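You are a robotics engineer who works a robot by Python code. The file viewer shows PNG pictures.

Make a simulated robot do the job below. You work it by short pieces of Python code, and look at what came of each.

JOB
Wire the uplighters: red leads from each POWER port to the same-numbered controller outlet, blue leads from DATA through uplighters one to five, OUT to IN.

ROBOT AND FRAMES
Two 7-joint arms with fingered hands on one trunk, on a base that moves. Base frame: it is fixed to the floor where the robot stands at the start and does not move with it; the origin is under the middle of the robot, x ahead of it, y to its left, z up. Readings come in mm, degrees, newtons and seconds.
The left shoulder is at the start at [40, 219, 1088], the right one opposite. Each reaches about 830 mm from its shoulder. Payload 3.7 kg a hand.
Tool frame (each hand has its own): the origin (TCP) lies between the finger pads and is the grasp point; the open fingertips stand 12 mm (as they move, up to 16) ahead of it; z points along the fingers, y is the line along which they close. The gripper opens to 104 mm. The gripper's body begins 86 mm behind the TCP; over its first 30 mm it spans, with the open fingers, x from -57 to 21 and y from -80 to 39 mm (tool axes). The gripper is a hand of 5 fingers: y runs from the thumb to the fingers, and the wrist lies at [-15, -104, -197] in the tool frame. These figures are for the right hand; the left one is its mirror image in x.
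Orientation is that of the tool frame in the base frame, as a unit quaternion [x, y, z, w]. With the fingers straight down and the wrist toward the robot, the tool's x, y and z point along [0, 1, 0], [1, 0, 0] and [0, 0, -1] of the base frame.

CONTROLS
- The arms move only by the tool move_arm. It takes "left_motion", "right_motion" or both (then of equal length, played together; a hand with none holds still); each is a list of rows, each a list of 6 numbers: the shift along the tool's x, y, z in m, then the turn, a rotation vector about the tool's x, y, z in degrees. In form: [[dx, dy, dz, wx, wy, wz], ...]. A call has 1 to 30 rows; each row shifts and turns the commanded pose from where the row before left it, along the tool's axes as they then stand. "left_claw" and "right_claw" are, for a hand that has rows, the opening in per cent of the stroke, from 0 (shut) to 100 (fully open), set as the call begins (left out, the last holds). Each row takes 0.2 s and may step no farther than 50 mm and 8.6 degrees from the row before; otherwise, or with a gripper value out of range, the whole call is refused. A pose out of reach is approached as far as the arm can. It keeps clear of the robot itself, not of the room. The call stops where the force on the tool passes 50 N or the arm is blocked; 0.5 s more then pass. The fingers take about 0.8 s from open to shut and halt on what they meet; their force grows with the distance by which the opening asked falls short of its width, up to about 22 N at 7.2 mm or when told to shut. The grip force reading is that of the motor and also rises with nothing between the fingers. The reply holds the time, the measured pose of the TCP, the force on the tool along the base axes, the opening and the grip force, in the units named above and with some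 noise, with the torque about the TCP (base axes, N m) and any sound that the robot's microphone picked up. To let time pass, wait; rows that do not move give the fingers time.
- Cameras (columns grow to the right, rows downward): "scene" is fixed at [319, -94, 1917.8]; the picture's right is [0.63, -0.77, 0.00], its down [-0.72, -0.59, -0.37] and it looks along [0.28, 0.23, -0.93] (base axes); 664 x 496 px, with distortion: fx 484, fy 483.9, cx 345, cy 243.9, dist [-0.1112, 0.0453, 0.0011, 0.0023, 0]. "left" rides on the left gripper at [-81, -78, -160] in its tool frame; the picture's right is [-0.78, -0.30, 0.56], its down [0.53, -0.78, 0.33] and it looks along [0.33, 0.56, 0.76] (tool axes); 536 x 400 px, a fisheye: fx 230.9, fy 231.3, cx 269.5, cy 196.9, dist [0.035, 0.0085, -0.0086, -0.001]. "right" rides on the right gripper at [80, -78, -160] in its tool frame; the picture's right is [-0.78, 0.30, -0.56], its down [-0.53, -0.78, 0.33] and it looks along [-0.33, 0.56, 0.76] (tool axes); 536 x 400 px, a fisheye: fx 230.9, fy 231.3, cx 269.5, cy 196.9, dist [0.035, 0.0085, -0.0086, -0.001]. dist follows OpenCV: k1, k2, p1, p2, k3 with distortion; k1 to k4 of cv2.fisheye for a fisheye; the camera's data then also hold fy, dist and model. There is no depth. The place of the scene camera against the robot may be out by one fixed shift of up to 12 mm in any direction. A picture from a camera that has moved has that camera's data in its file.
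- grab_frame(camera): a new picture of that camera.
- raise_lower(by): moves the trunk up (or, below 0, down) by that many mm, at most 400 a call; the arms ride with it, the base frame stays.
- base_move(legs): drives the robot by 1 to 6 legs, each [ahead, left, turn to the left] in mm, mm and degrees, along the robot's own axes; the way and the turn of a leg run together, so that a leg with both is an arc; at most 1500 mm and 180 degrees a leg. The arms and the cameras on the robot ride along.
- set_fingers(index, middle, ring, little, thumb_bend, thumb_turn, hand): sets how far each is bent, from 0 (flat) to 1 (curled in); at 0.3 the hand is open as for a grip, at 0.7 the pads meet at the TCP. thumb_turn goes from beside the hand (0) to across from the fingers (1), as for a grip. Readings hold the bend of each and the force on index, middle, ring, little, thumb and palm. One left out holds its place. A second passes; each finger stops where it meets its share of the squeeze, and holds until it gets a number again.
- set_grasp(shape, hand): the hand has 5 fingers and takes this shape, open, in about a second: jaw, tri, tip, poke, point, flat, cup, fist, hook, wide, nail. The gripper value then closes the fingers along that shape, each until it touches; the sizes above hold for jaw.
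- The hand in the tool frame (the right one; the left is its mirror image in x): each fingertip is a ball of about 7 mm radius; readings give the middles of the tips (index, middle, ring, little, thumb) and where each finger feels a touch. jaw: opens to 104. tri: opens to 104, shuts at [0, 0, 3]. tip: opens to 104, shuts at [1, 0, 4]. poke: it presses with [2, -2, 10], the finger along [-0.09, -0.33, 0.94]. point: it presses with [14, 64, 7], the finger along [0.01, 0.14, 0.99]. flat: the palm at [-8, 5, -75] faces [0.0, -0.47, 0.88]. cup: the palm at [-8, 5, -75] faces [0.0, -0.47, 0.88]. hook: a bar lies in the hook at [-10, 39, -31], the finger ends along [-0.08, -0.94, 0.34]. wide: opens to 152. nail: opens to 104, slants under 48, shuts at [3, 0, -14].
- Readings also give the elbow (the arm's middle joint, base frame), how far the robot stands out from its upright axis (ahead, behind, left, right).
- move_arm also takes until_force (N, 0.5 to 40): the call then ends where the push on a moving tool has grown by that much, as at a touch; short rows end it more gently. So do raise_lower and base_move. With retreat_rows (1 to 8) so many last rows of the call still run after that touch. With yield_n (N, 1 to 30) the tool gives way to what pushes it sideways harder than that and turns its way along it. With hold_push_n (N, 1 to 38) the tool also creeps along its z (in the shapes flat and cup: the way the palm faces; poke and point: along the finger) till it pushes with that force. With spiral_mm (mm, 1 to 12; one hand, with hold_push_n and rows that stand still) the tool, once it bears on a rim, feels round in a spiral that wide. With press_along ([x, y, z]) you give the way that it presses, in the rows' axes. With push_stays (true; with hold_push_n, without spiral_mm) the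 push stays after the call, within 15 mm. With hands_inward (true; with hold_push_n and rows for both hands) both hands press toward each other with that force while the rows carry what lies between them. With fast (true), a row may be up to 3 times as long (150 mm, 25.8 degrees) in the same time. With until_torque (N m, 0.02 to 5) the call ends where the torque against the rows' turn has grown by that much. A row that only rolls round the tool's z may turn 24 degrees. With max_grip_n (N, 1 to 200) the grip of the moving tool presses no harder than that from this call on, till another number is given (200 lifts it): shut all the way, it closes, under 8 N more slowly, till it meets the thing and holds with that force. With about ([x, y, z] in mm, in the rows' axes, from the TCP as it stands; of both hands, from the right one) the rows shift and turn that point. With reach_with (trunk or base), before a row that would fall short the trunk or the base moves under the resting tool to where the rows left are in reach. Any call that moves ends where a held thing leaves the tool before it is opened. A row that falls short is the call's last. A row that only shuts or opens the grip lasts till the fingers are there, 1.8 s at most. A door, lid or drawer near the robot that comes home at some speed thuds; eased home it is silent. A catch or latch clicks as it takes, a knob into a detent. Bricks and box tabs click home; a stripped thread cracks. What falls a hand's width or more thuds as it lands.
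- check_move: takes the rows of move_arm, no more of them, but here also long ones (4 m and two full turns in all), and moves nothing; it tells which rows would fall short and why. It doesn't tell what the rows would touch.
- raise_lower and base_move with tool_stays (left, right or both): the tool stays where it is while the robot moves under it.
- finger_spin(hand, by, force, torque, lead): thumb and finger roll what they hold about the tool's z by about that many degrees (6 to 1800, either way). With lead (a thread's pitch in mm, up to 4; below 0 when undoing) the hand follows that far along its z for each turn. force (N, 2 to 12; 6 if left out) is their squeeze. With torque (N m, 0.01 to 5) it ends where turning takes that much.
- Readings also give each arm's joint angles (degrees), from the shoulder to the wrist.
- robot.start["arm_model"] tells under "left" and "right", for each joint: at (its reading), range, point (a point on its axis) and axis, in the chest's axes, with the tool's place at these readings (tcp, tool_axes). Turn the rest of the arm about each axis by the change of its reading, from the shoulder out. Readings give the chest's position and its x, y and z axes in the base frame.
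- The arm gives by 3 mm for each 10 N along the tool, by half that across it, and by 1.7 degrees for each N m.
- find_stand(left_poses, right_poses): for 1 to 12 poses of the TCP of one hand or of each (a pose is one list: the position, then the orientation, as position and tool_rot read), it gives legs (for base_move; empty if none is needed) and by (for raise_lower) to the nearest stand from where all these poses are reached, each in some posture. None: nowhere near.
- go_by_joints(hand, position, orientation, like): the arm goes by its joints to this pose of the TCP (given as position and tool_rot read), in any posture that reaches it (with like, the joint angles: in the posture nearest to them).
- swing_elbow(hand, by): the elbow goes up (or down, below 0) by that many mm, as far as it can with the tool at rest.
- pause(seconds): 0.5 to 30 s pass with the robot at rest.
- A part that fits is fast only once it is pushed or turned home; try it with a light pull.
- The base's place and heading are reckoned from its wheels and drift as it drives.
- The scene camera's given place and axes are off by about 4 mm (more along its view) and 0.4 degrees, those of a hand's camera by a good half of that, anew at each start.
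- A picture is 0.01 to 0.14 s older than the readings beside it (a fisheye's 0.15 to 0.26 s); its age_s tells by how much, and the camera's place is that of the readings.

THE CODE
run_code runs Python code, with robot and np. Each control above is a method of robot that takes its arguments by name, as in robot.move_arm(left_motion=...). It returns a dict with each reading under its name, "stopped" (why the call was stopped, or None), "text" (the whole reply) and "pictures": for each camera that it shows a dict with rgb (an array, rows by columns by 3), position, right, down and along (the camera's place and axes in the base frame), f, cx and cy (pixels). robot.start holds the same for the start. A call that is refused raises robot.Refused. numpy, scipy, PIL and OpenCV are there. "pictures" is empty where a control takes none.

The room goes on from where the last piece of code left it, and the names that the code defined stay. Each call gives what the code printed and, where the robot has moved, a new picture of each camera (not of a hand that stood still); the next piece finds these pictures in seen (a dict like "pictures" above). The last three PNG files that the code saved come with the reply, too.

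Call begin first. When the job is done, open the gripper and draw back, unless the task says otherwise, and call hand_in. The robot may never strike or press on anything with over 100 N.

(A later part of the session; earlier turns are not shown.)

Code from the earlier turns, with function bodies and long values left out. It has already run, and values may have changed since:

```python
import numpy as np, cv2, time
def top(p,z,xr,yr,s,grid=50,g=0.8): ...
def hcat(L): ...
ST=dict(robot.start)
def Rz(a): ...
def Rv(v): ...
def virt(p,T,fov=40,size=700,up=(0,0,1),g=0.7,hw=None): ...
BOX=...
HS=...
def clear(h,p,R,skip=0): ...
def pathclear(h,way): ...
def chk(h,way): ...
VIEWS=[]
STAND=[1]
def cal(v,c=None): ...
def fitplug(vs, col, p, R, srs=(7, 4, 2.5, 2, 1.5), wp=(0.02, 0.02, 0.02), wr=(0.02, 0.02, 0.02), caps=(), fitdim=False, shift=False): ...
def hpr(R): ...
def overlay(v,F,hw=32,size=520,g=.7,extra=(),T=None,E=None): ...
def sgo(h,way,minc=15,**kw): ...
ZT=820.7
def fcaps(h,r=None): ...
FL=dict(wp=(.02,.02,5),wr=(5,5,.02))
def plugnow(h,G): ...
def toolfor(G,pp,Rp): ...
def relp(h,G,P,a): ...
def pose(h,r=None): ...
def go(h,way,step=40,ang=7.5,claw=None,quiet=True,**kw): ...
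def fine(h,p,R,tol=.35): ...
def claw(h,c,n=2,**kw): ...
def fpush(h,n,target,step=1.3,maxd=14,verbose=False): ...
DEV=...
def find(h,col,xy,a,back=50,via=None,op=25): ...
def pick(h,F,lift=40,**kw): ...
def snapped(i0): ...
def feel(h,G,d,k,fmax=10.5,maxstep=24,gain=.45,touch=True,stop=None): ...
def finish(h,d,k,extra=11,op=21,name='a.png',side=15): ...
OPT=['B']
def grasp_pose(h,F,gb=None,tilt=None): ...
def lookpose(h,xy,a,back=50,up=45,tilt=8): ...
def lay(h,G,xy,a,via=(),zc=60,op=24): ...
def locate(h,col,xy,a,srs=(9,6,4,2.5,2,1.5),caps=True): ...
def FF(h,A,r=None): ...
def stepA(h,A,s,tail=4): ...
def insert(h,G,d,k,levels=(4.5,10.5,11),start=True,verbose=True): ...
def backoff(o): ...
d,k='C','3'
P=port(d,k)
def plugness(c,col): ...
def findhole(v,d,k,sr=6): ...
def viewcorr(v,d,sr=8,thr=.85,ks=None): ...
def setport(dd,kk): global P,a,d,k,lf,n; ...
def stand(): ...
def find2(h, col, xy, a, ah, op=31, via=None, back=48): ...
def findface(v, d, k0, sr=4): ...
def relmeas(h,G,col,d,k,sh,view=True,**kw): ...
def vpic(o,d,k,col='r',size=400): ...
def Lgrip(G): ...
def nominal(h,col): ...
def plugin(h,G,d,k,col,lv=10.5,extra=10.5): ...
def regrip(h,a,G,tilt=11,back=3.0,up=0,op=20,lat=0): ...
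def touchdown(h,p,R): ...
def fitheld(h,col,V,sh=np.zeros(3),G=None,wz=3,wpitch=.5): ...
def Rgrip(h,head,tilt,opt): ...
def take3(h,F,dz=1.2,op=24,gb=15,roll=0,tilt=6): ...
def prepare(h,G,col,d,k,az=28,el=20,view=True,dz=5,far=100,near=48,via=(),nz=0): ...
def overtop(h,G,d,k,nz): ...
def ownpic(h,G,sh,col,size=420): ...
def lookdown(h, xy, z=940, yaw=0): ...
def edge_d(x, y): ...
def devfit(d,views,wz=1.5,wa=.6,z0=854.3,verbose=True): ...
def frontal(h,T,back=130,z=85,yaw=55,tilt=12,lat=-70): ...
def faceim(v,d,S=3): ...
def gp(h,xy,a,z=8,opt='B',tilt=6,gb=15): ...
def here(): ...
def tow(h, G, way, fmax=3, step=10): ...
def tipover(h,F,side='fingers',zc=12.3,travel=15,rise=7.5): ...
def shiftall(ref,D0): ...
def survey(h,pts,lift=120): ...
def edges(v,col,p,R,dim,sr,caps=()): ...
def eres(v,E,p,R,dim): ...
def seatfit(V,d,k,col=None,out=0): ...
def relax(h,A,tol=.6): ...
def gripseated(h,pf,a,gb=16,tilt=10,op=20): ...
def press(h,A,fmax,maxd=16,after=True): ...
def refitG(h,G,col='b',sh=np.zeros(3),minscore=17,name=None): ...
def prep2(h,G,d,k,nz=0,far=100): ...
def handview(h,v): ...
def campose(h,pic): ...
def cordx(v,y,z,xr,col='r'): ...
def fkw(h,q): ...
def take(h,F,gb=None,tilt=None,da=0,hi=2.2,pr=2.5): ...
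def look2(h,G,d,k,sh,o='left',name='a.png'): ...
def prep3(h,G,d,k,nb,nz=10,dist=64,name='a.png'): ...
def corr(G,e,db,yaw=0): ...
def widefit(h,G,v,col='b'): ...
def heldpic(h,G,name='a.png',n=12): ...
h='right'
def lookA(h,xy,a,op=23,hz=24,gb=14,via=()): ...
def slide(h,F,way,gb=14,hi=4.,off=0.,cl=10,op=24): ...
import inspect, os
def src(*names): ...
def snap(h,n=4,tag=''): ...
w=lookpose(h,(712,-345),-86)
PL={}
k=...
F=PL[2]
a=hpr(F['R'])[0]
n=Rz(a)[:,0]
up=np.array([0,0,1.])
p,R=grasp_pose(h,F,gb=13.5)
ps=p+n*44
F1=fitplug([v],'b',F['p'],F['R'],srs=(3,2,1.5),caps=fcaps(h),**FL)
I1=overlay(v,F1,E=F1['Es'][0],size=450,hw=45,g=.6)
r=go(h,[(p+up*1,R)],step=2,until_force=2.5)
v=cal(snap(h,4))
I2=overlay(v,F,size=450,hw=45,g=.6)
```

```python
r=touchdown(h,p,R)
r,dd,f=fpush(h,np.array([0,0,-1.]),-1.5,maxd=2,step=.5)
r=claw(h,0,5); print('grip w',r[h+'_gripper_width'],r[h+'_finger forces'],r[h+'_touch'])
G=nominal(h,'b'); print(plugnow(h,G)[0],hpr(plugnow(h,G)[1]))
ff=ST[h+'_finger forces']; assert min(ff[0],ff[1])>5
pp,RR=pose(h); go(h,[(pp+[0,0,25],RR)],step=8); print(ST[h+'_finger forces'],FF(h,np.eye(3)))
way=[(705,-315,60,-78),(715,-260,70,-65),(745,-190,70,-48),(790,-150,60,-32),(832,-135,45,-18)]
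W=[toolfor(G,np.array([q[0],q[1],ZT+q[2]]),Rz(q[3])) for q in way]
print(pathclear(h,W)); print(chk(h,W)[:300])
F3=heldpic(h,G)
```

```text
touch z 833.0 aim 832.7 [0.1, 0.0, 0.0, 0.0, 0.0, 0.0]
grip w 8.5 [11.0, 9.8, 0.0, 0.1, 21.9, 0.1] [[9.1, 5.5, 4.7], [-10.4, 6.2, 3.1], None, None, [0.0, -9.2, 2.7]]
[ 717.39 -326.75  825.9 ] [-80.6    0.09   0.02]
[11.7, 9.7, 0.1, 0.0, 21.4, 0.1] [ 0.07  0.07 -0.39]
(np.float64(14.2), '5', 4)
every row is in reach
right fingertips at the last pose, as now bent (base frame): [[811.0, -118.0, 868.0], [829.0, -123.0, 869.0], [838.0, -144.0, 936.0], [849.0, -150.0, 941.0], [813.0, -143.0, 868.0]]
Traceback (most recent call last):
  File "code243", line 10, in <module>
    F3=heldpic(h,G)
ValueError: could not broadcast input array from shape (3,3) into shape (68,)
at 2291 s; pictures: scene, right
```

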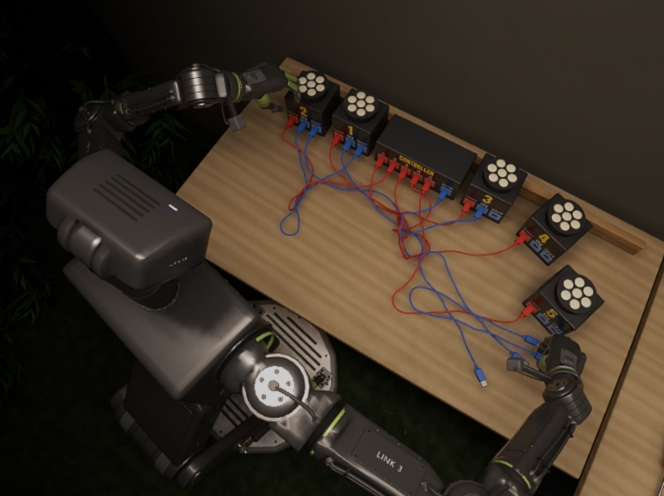

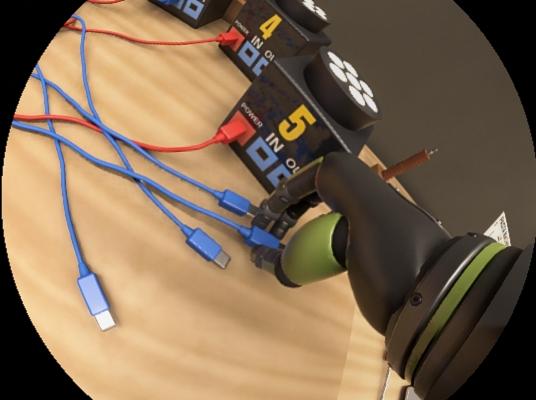

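```python
import traceback
try: F3=heldpic(h,G)
except Exception as e:
    tb=e.__traceback__
    while tb: print(tb.tb_frame.f_code.co_name,tb.tb_lineno); last=tb; tb=tb.tb_next
    print(e)
src('fitplug','overlay','edges','fcaps')
```

```text
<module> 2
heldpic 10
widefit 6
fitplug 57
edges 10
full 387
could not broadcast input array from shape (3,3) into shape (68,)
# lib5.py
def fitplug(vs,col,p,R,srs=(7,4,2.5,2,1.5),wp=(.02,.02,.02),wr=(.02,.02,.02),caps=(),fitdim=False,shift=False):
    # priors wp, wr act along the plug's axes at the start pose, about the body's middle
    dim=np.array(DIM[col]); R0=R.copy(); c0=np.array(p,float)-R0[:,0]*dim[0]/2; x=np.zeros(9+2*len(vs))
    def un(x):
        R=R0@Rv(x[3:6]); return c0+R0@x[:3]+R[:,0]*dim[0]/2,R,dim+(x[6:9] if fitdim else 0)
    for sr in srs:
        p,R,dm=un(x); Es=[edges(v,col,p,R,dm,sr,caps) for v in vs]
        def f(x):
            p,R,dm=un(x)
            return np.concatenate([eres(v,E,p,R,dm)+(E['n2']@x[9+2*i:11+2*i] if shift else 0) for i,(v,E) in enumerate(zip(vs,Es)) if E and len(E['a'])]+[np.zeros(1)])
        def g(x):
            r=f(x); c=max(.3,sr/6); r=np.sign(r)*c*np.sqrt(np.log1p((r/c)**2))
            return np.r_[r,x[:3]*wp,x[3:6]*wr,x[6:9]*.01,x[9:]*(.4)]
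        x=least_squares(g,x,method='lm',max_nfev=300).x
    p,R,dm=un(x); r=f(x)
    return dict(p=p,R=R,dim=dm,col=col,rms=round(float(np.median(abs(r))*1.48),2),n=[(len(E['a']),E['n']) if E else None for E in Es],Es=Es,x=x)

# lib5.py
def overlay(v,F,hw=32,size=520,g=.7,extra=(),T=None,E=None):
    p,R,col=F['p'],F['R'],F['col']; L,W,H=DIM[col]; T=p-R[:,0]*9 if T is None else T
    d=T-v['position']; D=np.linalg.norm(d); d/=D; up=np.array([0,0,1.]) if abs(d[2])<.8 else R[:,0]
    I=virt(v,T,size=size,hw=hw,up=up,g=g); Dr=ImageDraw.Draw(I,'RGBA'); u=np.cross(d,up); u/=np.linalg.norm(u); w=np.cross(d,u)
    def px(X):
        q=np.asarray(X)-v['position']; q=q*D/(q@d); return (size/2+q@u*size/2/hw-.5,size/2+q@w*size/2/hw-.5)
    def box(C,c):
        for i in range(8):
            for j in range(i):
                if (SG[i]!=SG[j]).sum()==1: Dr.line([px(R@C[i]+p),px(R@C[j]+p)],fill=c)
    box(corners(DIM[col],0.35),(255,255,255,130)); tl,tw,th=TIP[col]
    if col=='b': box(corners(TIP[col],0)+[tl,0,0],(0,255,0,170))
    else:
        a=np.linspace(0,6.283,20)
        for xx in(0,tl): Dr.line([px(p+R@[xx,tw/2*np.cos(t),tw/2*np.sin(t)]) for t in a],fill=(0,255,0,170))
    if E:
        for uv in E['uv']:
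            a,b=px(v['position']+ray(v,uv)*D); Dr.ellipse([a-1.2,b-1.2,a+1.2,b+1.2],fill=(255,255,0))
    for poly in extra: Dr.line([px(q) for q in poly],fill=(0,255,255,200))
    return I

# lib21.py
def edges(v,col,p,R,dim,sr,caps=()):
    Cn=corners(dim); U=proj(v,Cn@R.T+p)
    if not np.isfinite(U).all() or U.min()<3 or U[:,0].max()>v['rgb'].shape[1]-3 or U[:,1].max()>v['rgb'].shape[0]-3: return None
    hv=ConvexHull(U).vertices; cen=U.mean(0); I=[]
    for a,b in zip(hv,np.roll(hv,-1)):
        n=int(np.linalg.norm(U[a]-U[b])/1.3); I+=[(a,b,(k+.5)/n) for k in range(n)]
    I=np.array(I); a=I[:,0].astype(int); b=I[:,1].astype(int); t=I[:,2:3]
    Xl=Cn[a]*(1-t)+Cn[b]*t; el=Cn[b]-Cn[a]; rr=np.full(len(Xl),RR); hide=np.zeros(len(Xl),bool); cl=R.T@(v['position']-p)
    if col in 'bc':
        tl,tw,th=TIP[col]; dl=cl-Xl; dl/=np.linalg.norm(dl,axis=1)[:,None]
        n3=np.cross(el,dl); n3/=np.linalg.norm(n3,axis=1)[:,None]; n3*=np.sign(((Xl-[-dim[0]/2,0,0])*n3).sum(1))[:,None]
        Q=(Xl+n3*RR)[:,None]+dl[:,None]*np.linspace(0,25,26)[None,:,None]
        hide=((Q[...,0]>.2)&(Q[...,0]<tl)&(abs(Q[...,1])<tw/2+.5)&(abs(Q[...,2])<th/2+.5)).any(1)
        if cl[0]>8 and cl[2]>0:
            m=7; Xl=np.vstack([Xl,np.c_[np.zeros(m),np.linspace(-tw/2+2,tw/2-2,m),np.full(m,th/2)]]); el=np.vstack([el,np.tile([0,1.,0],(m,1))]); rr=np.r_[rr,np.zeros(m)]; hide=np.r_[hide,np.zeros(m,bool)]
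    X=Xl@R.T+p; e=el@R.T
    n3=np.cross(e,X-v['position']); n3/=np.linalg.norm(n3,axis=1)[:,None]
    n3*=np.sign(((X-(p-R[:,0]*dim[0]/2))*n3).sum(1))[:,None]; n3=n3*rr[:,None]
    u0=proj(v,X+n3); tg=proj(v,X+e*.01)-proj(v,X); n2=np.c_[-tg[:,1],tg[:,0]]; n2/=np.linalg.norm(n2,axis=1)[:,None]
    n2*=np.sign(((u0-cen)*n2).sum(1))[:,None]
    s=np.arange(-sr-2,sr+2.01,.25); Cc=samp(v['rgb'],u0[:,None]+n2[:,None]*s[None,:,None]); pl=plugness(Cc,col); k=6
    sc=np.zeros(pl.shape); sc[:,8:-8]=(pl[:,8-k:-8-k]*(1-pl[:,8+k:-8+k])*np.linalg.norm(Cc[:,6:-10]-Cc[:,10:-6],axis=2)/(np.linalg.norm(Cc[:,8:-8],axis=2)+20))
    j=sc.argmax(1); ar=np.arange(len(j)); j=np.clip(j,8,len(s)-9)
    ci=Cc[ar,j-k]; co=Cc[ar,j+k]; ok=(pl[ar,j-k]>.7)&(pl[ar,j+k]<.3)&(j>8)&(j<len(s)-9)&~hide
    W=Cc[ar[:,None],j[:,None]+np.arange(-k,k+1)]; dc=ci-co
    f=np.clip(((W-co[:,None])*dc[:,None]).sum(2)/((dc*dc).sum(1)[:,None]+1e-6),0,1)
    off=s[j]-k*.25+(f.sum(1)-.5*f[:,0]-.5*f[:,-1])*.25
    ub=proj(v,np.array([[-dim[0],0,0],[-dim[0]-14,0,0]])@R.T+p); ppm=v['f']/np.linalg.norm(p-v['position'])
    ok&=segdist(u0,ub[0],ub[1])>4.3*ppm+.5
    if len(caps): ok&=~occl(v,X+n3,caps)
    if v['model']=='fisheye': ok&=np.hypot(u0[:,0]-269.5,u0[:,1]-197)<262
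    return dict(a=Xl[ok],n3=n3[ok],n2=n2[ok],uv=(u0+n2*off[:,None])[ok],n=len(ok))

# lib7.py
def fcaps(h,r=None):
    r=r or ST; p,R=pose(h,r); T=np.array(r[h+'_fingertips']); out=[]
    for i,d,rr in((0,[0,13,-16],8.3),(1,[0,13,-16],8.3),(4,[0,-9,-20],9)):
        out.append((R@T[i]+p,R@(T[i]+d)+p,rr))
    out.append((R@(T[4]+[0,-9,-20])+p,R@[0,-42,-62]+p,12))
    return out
at 2291 s; pictures: scene
```

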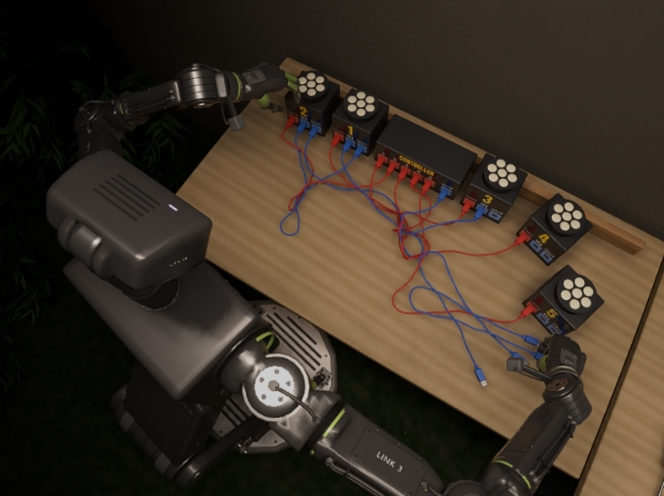

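```python
import re,glob
for pth in sorted(glob.glob('/workdir/runs/start0/lib*.py')):
    for l in open(pth).read().split('\n'):
        if re.search(r'(^|; ?)RR ?=',l) : print(os.path.basename(pth),l[:200])
        if re.match(r'^[A-Za-z_][A-Za-z_0-9,]* ?=',l): print('   G',os.path.basename(pth),l[:70])
```

```text
G lib12.py DONE=[('2','P'),('1','P')]
   G lib14.py OPT=['B']
   G lib15.py _pl=plugness if not hasattr(plugness,'wrapped') else _pl
   G lib18.py _relmeas=relmeas if not hasattr(relmeas,'w2') else _relmeas
   G lib19.py TILT=6
   G lib2.py ST=dict(robot.start)
   G lib2.py AM=robot.start['arm_model']
   G lib2.py LOG=[]
   G lib2.py RD=np.array([[0,1,0],[1,0,0],[0,0,-1.]]).T
   G lib23.py _snap0=globals().get('_snap0',snap)
   G lib3.py ZT=824.
   G lib3.py BOX={'2':[846,470,14,112,112,135],'1':[876,346,8,112,112,135],'C':[902
   G lib3.py HS=np.array([[10,16,3,8],[-10,16,3,8],[0,-17,3,9],[10,40,-35,11],[-10,
   G lib3.py VIEWS=[]; STAND=[1]
   G lib4.py OFF={'U':{'P':34,'I':0,'O':-34},'C':{'1':89,'2':56,'3':23,'4':-10,'5':
   G lib4.py CAL={'left':np.zeros(6),'right':np.zeros(6)}
   G lib4.py TS=4
   G lib4.py TPL={False:mktpl(False),True:mktpl(True)}
lib5.py DIM={'r':[27.6,14.5,12.2],'b':[27.6,14.4,12.3]}; RR=1.3
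   G lib5.py DIM={'r':[27.6,14.5,12.2],'b':[27.6,14.4,12.3]}; RR=1.3
   G lib5.py TIP={'r':[9.,5.2,5.2],'b':[11.,12.,8.]}
   G lib5.py SG=np.array([[a,b,c] for a in(0,1) for b in(-1,1) for c in(-1,1)],floa
   G lib7.py FL=dict(wp=(.02,.02,5),wr=(5,5,.02))
   G lib7.py GB=16.0; TILT=5
   G lib8.py OTH={'left':'right','right':'left'}
   G lib9.py EST={}
at 2291 s; pictures: none, as the robot has not moved
```

```python
RR=1.3
ok=tow(h,G,way); print(ok)
v=cal(snap(h,4)); top(v,ZT+3,(580,960),(-360,100),2.2,grid=50,g=.6).save('a.png')
```

```text
at [ 705. -316.  881.] F [-0.17 -0.13 -0.21] [11.4, 10.8, 0.0, 0.0, 22.2, 0.0] None
at [ 715. -260.  891.] F [ 0.32  0.21 -0.11] [12.3, 9.8, 0.0, 0.0, 22.0, 0.1] None
at [ 745. -190.  890.] F [0.01 0.25 0.01] [11.0, 10.3, 0.0, 0.0, 21.4, 0.0] None
at [ 790. -150.  881.] F [-0.17 -0.02 -0.21] [11.0, 10.2, 0.1, 0.1, 21.2, 0.0] None
at [ 833. -134.  866.] F [ 0.13 -0.32  0.01] [10.1, 10.0, 0.0, 0.0, 20.1, 0.0] None
True
at 2311 s; pictures: scene, right, a.png
```

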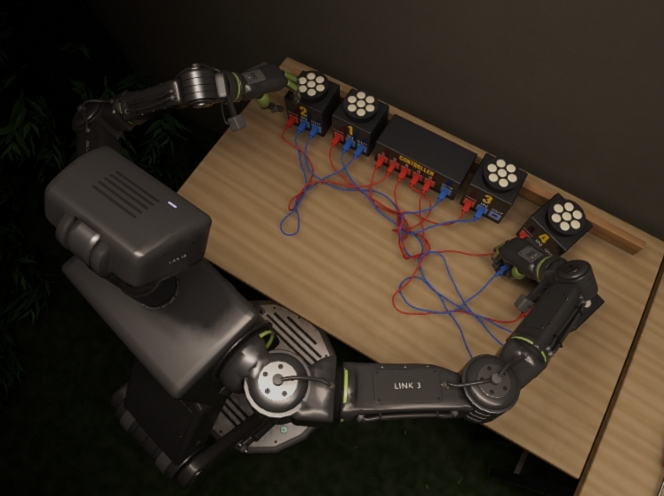

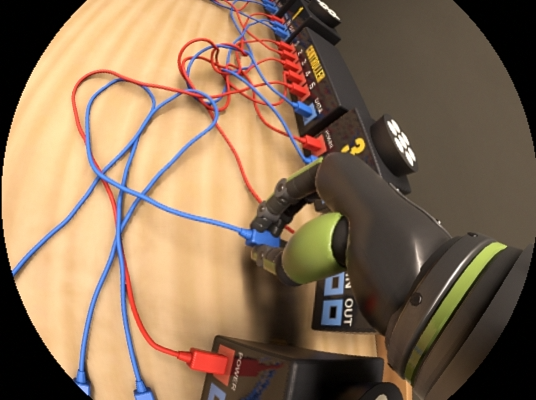

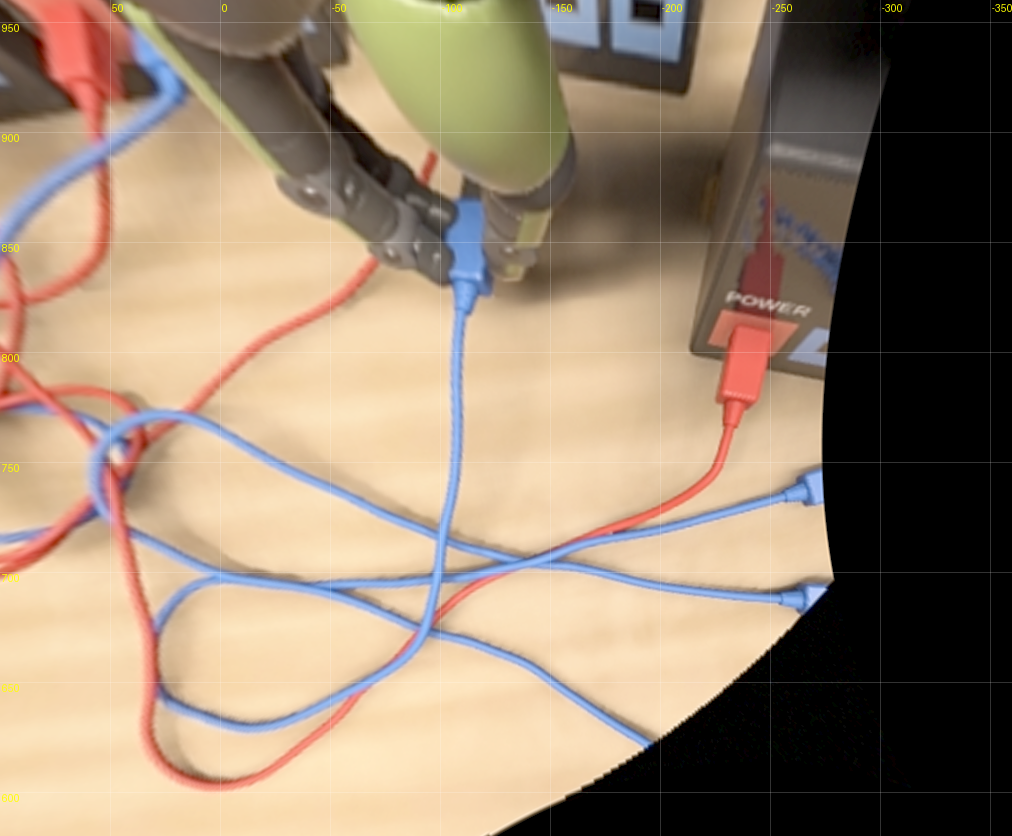

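```python
lay(h,G,(838,-128),-14,zc=30)
v=cal(snap(h,4)); Fq=locate(h,'b',(838,-128),-14,srs=(5,4,2.5,2,1.5))
overlay(Fq['v'],Fq,E=Fq['Es'][0],size=380,hw=38).save('b.png')
# flip to option B
via=[(np.array([770,-110,ZT+110]),Rgrip(h,-40,0,'A')),(np.array([740,-100,ZT+120]),Rgrip(h,-110,0,'A')),(np.array([760,-80,ZT+110]),Rgrip(h,10,6,'B'))]
print(pathclear(h,via))
for i in range(1,4): print(chk(h,via[:i]).split('\n')[0][:200])
```

```text
Traceback (most recent call last):
  File "code247", line 1, in <module>
    lay(h,G,(838,-128),-14,zc=30)
    ~~~^^^^^^^^^^^^^^^^^^^^^^^^^^
  File "code22", line 4, in sgo
    if c[0]<minc: raise Exception('clearance %s'%(c,))
                  ^^^^^^^^^^^^^^^^^^^^^^^^^^^^^^^^^^^^
Exception: clearance (np.float64(1.8), '5', 16)
at 2311 s; pictures: none, as the robot has not moved
```

```python
print(HS[16]); print(BOX['5'])
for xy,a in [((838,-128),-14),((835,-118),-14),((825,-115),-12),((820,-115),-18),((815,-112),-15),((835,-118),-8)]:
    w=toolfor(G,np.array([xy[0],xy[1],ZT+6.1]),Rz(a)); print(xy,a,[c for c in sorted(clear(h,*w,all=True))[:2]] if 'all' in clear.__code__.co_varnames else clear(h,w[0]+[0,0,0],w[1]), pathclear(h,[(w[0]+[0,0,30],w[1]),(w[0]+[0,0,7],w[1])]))
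src('clear')
```

```text
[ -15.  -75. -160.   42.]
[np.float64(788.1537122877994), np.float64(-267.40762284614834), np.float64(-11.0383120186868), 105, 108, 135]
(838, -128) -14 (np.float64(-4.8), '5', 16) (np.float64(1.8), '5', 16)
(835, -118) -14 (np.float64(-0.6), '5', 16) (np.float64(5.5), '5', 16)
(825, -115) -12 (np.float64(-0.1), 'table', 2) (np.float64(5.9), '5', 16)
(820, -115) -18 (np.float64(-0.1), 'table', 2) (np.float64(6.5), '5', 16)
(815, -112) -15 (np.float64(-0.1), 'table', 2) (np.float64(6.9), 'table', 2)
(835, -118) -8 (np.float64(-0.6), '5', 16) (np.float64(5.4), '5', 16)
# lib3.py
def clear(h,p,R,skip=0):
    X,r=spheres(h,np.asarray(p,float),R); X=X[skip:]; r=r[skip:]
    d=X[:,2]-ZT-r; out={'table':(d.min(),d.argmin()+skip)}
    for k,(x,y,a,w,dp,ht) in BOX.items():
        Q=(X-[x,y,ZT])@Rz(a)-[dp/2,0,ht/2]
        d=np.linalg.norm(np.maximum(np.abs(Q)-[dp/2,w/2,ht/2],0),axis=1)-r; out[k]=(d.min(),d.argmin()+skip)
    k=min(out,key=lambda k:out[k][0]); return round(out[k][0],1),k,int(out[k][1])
at 2311 s; pictures: none, as the robot has not moved
```

```python
lay(h,G,(818,-110),-14,zc=40)
Fq=locate(h,'b',(818,-110),-14,srs=(5,4,2.5,2,1.5))
overlay(Fq['v'],Fq,E=Fq['Es'][0],size=380,hw=38).save('b.png')
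via=[(np.array([770,-100,ZT+110]),Rgrip(h,-40,0,'A')),(np.array([740,-100,ZT+120]),Rgrip(h,-110,0,'A')),(np.array([770,-70,ZT+100]),Rgrip(h,10,6,'B'))]
print(pathclear(h,via))
for i in range(1,4): print(chk(h,via[:i]).split('\n')[0][:200])
```

```text
laid at z 832.1 833.2
plug [ 822.88 -110.    826.85] -5.4 [(13, 56)] 0.48
(np.float64(42.8), '5', 15)
every row is in reach
every row is in reach
every row is in reach
at 2319 s; pictures: scene, right, b.png
```

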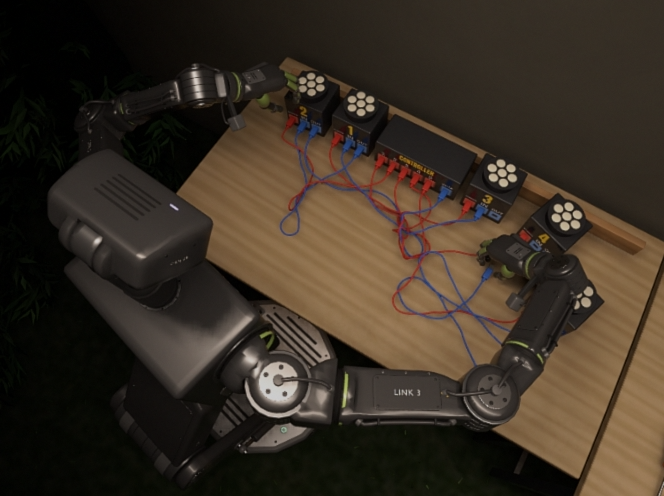

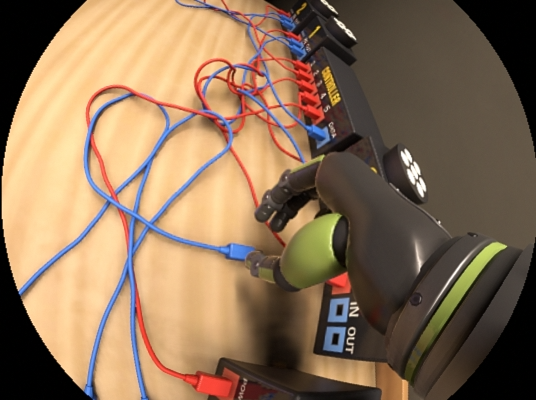

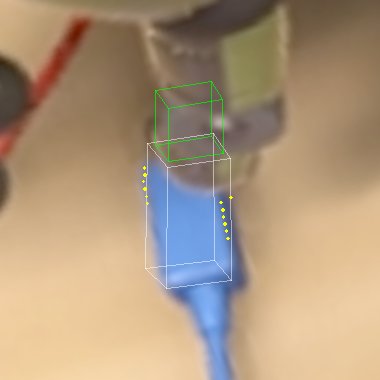

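```python
sgo(h,via,minc=10); OPT[0]='B'
STAND[0]+=1   # use only fresh, settled views
print({d:DEV[d].round(1) for d in '345'})
survey(h,[('3','O'),('4','I')])
vs=[cal(x) for x in VIEWS[-4:]]
hcat([faceim(vs[0],'3'),faceim(vs[1],'3'),faceim(vs[2],'4'),faceim(vs[3],'4')]).save('a.png')
```

```text
{'3': array([924. ,  -7. , 854.4,   8.7]), '4': array([ 926.7, -160.3,  854.1,  -10.4]), '5': array([ 788.2, -267.4,  854.3,  -11. ])}
skip 4 clearance (np.float64(-11.0), '5', 4)
3 3 [923.76  -7.13 854.34   8.71] rms 0.25 [ 0.   0.1 -0.5 -0.2  0.3 -0. ]
4 4 [ 926.91 -160.78  854.33  -10.57] rms 0.19 [ 0.2  0.  -0.5 -0.   0.1 -0.1  0.1  0.1]
drift [-0.04 -0.32] {'3': [-0.2, -0.1, -0.1, 0.0], '4': [0.2, -0.5, 0.3, -0.2]}
at 2331 s; pictures: scene, right, a.png
```

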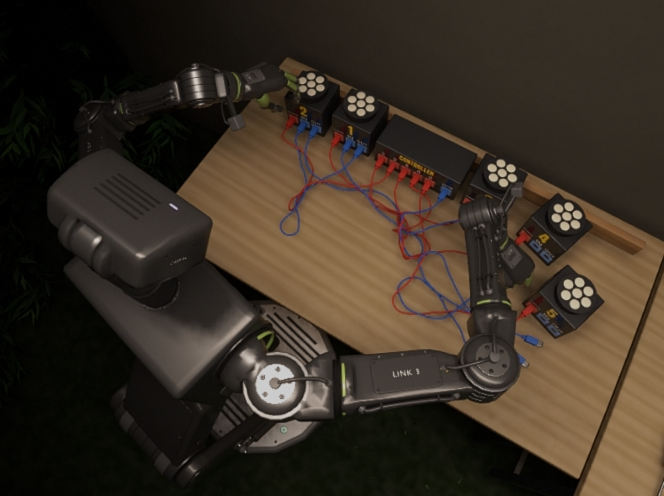

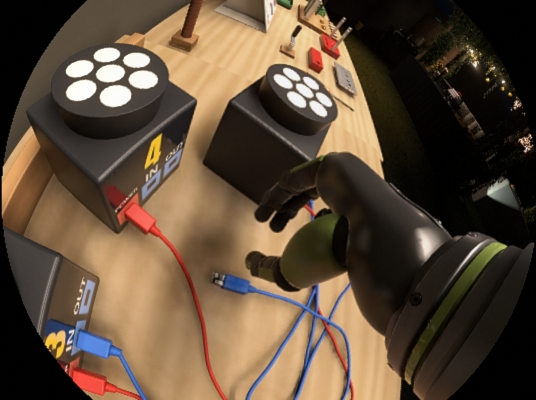

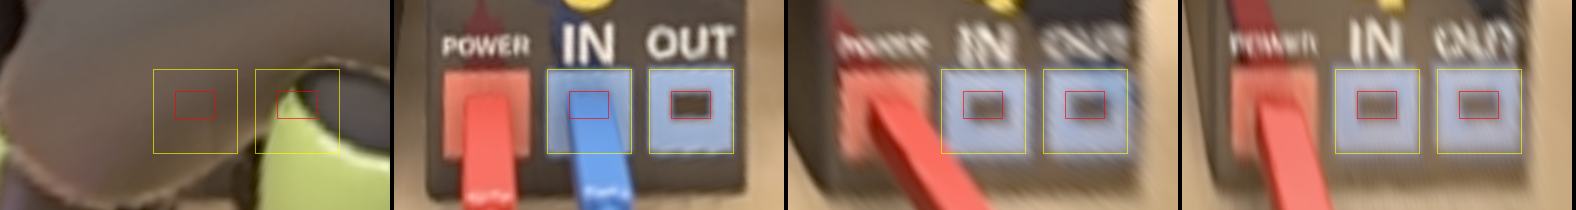

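```python
v=vs[-1]; Fq=fitplug([v],'b',[820,-108,ZT+6],Rz(0),srs=(9,6,4,2.5,2,1.5),caps=fcaps(h),**FL); print(Fq['p'],hpr(Fq['R']),Fq['n'])
F=find(h,'b',Fq['p'][:2],hpr(Fq['R'])[0],op=23); print(F['ok'],F['p'],hpr(F['R']))
```

```text
[ 820.16 -109.99  826.7 ] [ 4.25 -0.    0.01] [(43, 61)]
plug [ 819.37 -109.73  826.85] 4.6 [(53, 61)] 0.13
plug [ 818.4  -110.37  826.85] 5.8 [(33, 68)] 0.1
True [ 818.4  -110.37  826.85] [ 5.07 -0.    0.  ]
at 2336 s; pictures: scene, right, a.png
```

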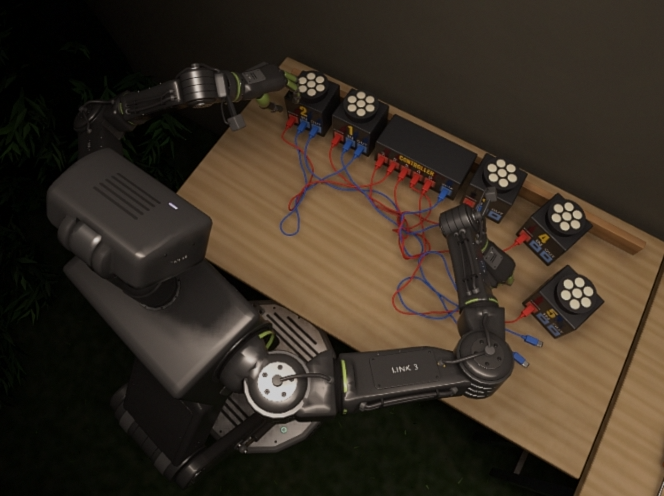

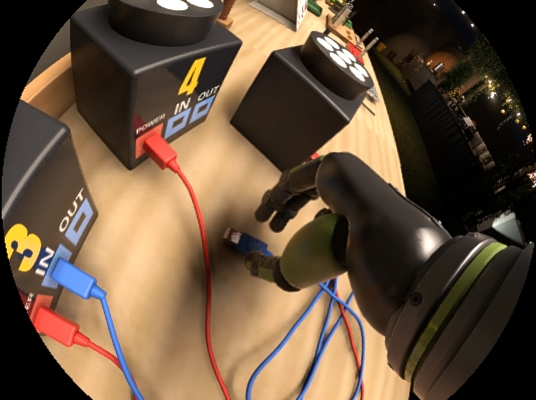

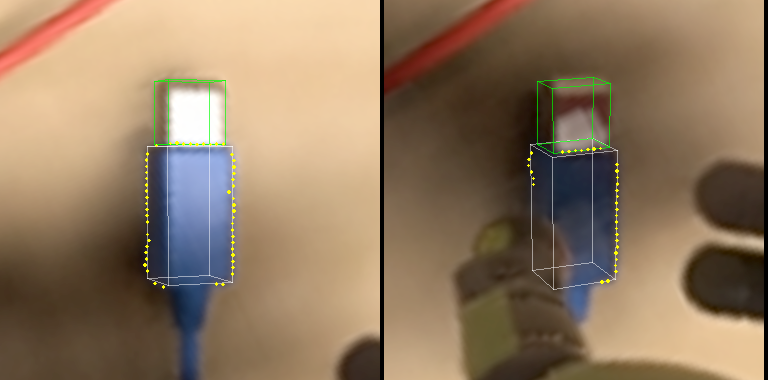

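```python
F['p']=np.array([818.8,-110.1,826.85])
G=pick(h,F,lift=35,gb=14)
setport('3','O'); A=Rz(a); print(d,k,a,P)
G,sh=prep2(h,G,d,k,nz=0); print(sh,ST[h+'_finger forces'],ST[h+'_touch'])
```

```text
touch z 833.8 aim 832.7 [0.0, 0.1, 0.0, 0.1, 0.5, 0.1]
pressed 1.5 -2.2 [0.0, 0.2, 0.0, 0.0, 2.5, 0.0]
grip w 8.5 [9.8, 13.7, 0.1, 0.1, 21.9, 0.0] [[8.8, 6.8, 4.5], [-8.1, 6.8, 4.5], None, None, [-0.2, -7.9, 3.3]]
lifted [9.7, 11.7, 0.1, 0.0, 21.3, 0.1] [-0.8, 0.2, 0.0]
3 O 8.706394049891811 [928.9  -40.74 854.34]
at [830. -56. 864.] F [-0.12  0.1  -0.48] [10.1, 10.9, 0.0, 0.0, 20.9, 0.1] None
  cam shift [-0.03  0.71 -0.31] [('O', 0.91)] res 0.01
  scores [(16, -1.9), (16, -0.3), (16, -0.7), (15, -1.0)]
refit score 16 d [-2.   -0.55 -0.05] [-1.88 -0.24 -0.05] L 14.1 kept old
F [-0.2  -0.2  -0.35]
  scores [(22, -1.7), (21, -1.8), (21, -1.6), (21, -1.6)]
refit score 22 d [-2.75 -0.71 -0.06] [-1.73 -0.29 -0.08] L 13.4 kept old
[-0.03  0.71 -0.31] [9.5, 11.7, 0.0, 0.0, 21.3, 0.0] [[9.3, 6.6, 3.6], [-9.3, 7.0, 3.8], None, None, [-0.3, -7.9, 2.9]]
at 2353 s; pictures: scene, right, a.png
```

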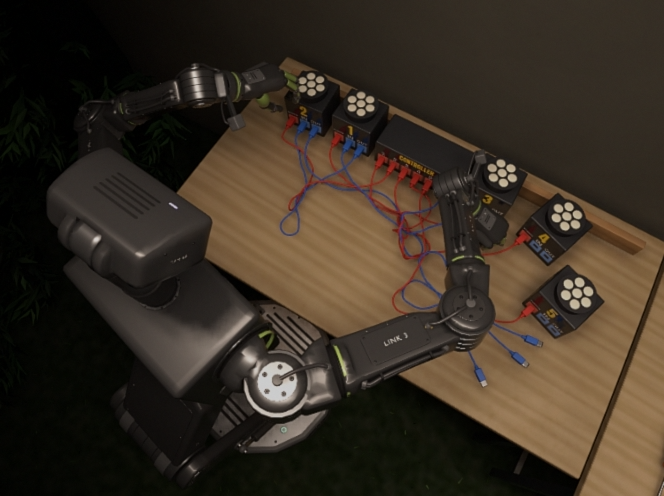

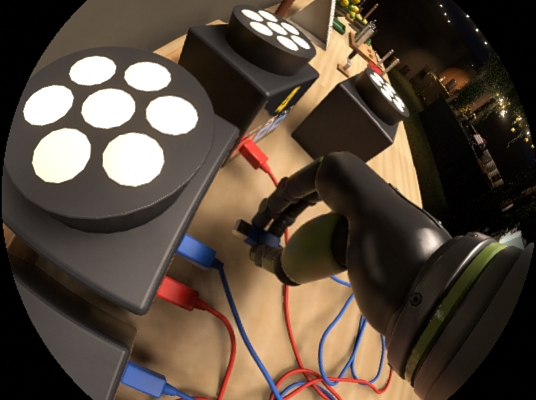

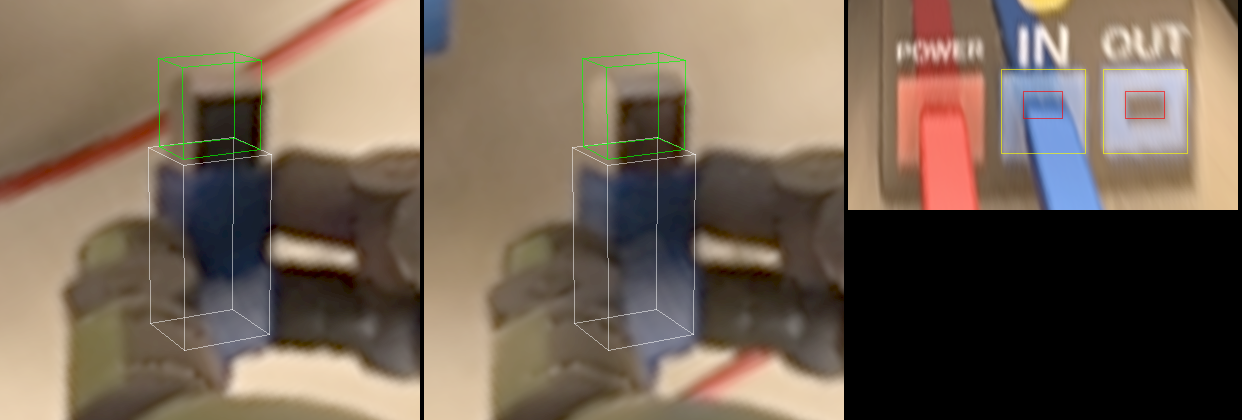

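```python
G=corr(G,[0,0,0],[-2.5,-0.7,0],-1.5)
ok=insert(h,G,d,k,levels=(4.5,7))
print(relp(h,G,P,a))
```

```text
-13.4:(-0.5 -0.2 -0.2) -12.1:(-2.9 0.2 0.1) -11.3:(-5.2 0.1 0.4) RELAX -13.7:(-2.5 0.2 0.5) -14.8:(-0.1 -0.0 0.3) 
 -13.5:(-1.1 1.0 0.0) -12.2:(-1.6 1.4 -0.9) -10.9:(-0.9 1.4 -0.8) -9.6:(-1.6 -0.9 -0.8) -8.3:(-3.3 -0.5 -0.8) -7.0:(-2.7 -0.6 -0.7) -5.7:(-3.1 -1.1 -0.4) -4.4:(-5.0 -0.9 -0.2) -3.6:(-5.5 -1.1 -0.5) -2.8:(-6.7 -1.1 0.0) -2.0:(-8.7 -1.4 -0.3)
snap [] [9.1, 14.9, 0.0, 0.0, 23.0, 0.0] T [-0.02  0.02 -0.01]
[-3.64 -0.36 -0.21]
at 2375 s; pictures: scene, right
```

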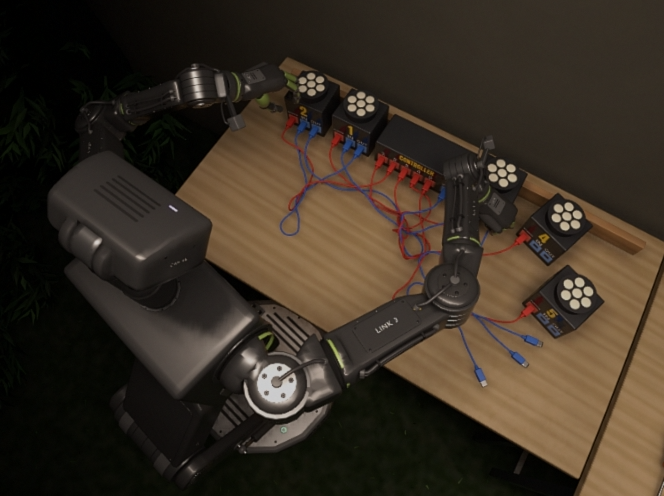

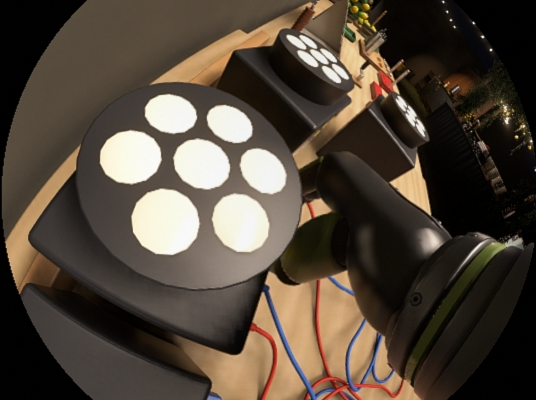

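```python
fpush(h,n,-.8); G=regrip(h,a,G,back=2.5,up=0); ok=press(h,A,13.5); print(ok,relp(h,G,P,a))
if ok: v=finish(h,d,k,extra=11.5,op=20); Fs=seatfit([v],d,k)
```

```text
open [0.0, 0.0, 0.1, 0.1, 1.0, 0.1]
regrip [10.8, 10.7, 0.0, 0.1, 21.5, 0.0] [[7.9, 7.2, 4.1], [-8.4, 5.6, 2.7], None, None, [-0.4, -7.4, 2.1]] [ 0.1  -0.16  0.31]
   !! heard: snap
2.0:(-2.8 0.2 0.3) 4.0:(-6.8 -0.4 0.6) 6.0:(-9.3 -0.5 1.2) 7.5:(-8.4 -0.8 2.1) 9.2:(-8.2 -0.3 1.1)
snap [(2390.9, 'snap')] [12.0, 10.1, 0.1, 0.1, 21.9, 0.0] T [0.   0.02 0.04]
True [ 0.68 -0.81  1.  ]
   [(-7.9), (1.1, (-9.0)), (2.2, (-10.5))]
open [0.1, 0.0, 0.0, 0.0, 0.7, 0.0] [-0.21 -0.86  0.29]
3 O rel [-1.12 -0.41 -0.06] hpr [ 0.33 -0.26 -0.03] [(41, 63)] 0.18
at 2401 s; pictures: scene, right, a.png
```

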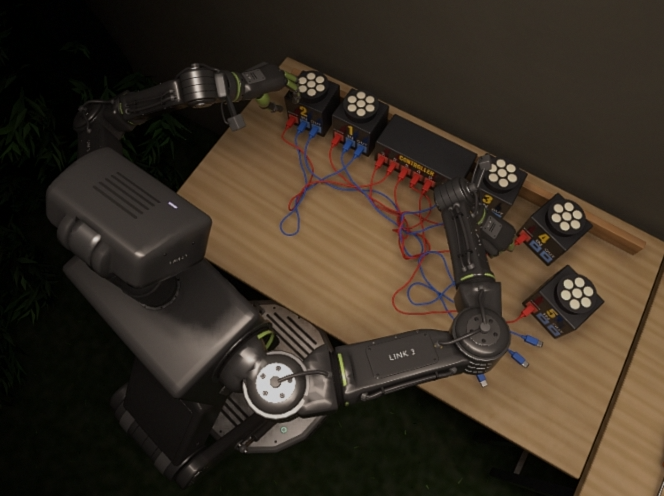

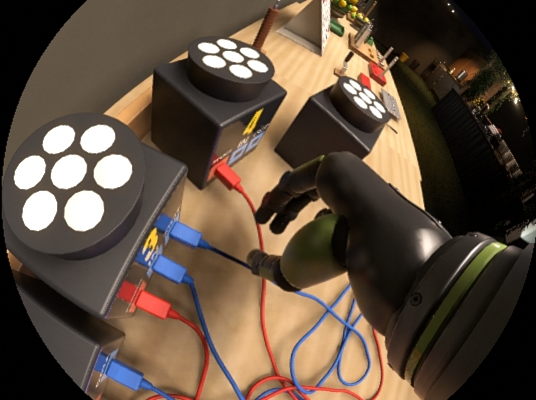

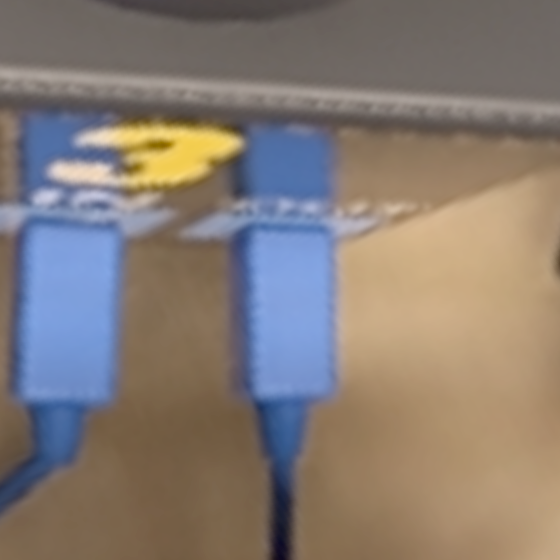

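```python
Fs=seatfit([v],'3','I'); Fs=seatfit([v],'3','P')
OPT[0]='A'; claw(h,22,1)
w=lookpose(h,(705,-325),-86)
via=[(np.array([790,-70,ZT+100]),Rgrip(h,10,6,'B')),(np.array([690,-150,ZT+110]),Rgrip(h,-120,0,'A')),(np.array([680,-300,ZT+100]),w[1]),w]
sgo(h,via,minc=8)
v=cal(snap(h,6))
for kk,(xy,aa) in {1:((738,-295),-82),3:((689,-291),-89)}.items():
    F=fitplug([v],'b',[*xy,ZT+6],Rz(aa),srs=(9,6,4,2.5,2,1.5),caps=fcaps(h),**FL); PL[kk]=F; print(kk,F['p'].round(1),hpr(F['R'])[0].round(1),F['n'],F['rms'])
hcat([overlay(v,PL[i],E=PL[i]['Es'][0],size=380,hw=35,g=.6) for i in(1,3)]).save('b.png')
top(v,ZT+4,(600,900),(-360,60),2.6,grid=20,g=.6).save('a.png')
```

```text
3 I rel [3.4  0.03 0.03] hpr [ 1.06  0.16 -2.38] [(44, 65)] 0.74
3 P rel [-2.89 -0.31  0.07] hpr [-0.19  0.19 -0.01] [(46, 68)] 0.29
1 [ 743.6 -290.6  826.7] -74.1 [(55, 62)] 0.09
3 [ 686.6 -290.1  826.7] -93.0 [(60, 68)] 0.24
at 2406 s; pictures: scene, right, b.png, a.png
```

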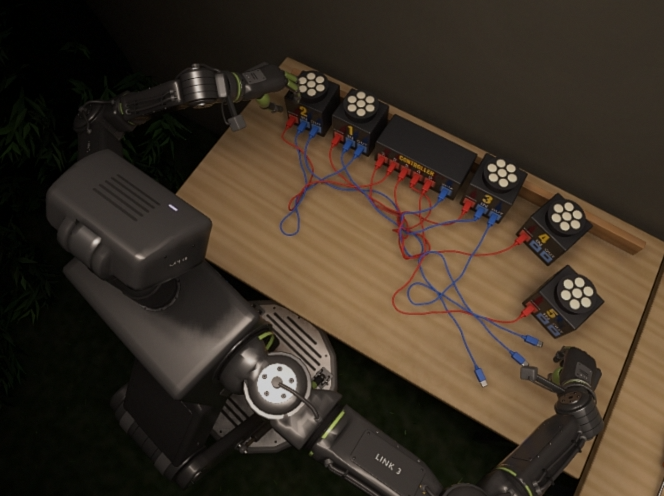

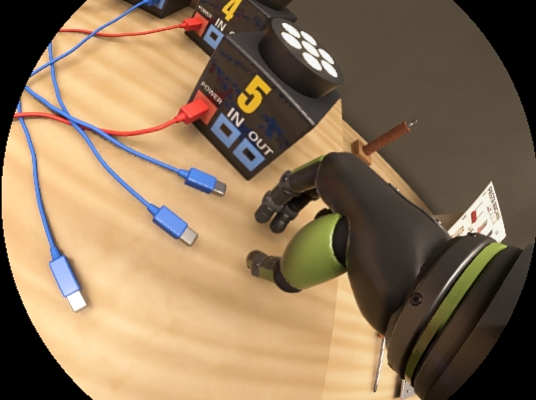

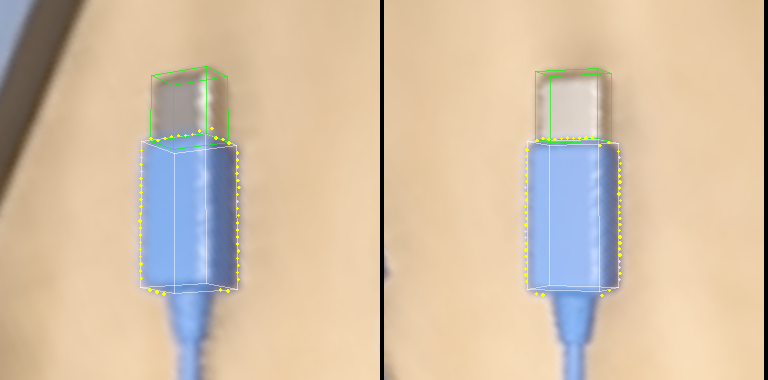

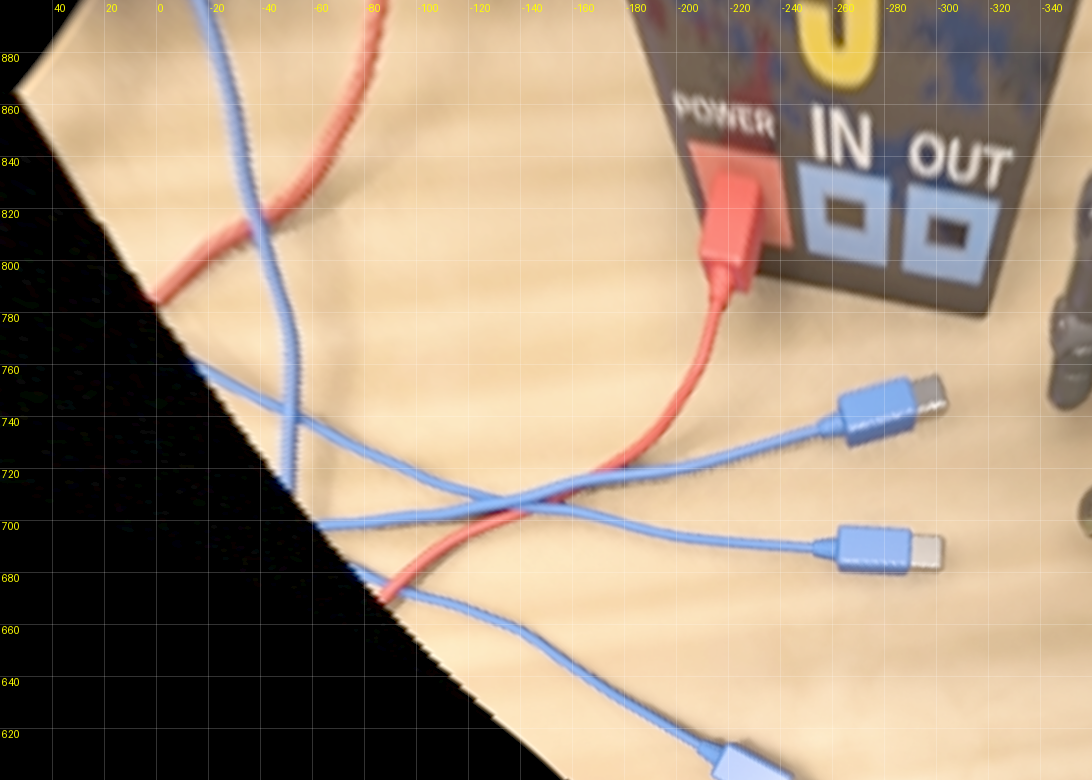

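```python
F=PL[1]; aa=hpr(F['R'])[0]
r=claw(h,100,5); T=np.array(ST[h+'_fingertips']); print(T)
R=Rgrip(h,-78,0,'A'); ball=(T[0]+T[1])/2
c=F['p']-Rz(aa)[:,0]*12+Rz(aa)[:,1]*17.5; c[2]=ZT+8.6
p=c-R@ball; print(p,[ (p+R@t).round(1) for t in T])
print(chk(h,[(p+[0,0,40],R),(p,R)]).split('\n')[0])
go(h,[(p+[0,0,45],R)],step=15)
r=go(h,[(p+[0,0,20],R)],step=4,until_force=1.5); print(r['stopped'],r[h+'_finger forces'])
v=cal(snap(h,4)); T=np.array(ST[h+'_fingertips']); pp,Rq=pose(h); print([(pp+Rq@t).round(1) for t in T])
virt(v,c+[0,0,20],hw=80,size=700,g=.6).save('a.png')
```

```text
[[  9.2  58.9   3.5]
 [ -9.1  58.8   3.6]
 [-25.4  -6.6 -55.3]
 [-37.3  -8.7 -62.2]
 [ -0.1 -59.8   1.7]]
[ 699.53 -286.51  830.79] [array([ 755.3, -265.3,  829.4]), array([ 759. , -283.2,  829.2]), array([ 696.5, -313.1,  885.8]), array([ 696.7, -325.3,  892.7]), array([ 641.2, -299. ,  827. ])]
every row is in reach
None [0.0, 0.0, 0.1, 0.0, 0.1, 0.0]
[array([ 755.4, -265.2,  849.2]), array([ 759.1, -283.1,  849.1]), array([ 696.6, -313.2,  905.6]), array([ 696.8, -325.3,  912.5]), array([ 641.3, -299.2,  846.9])]
at 2416 s; pictures: scene, right, a.png
```

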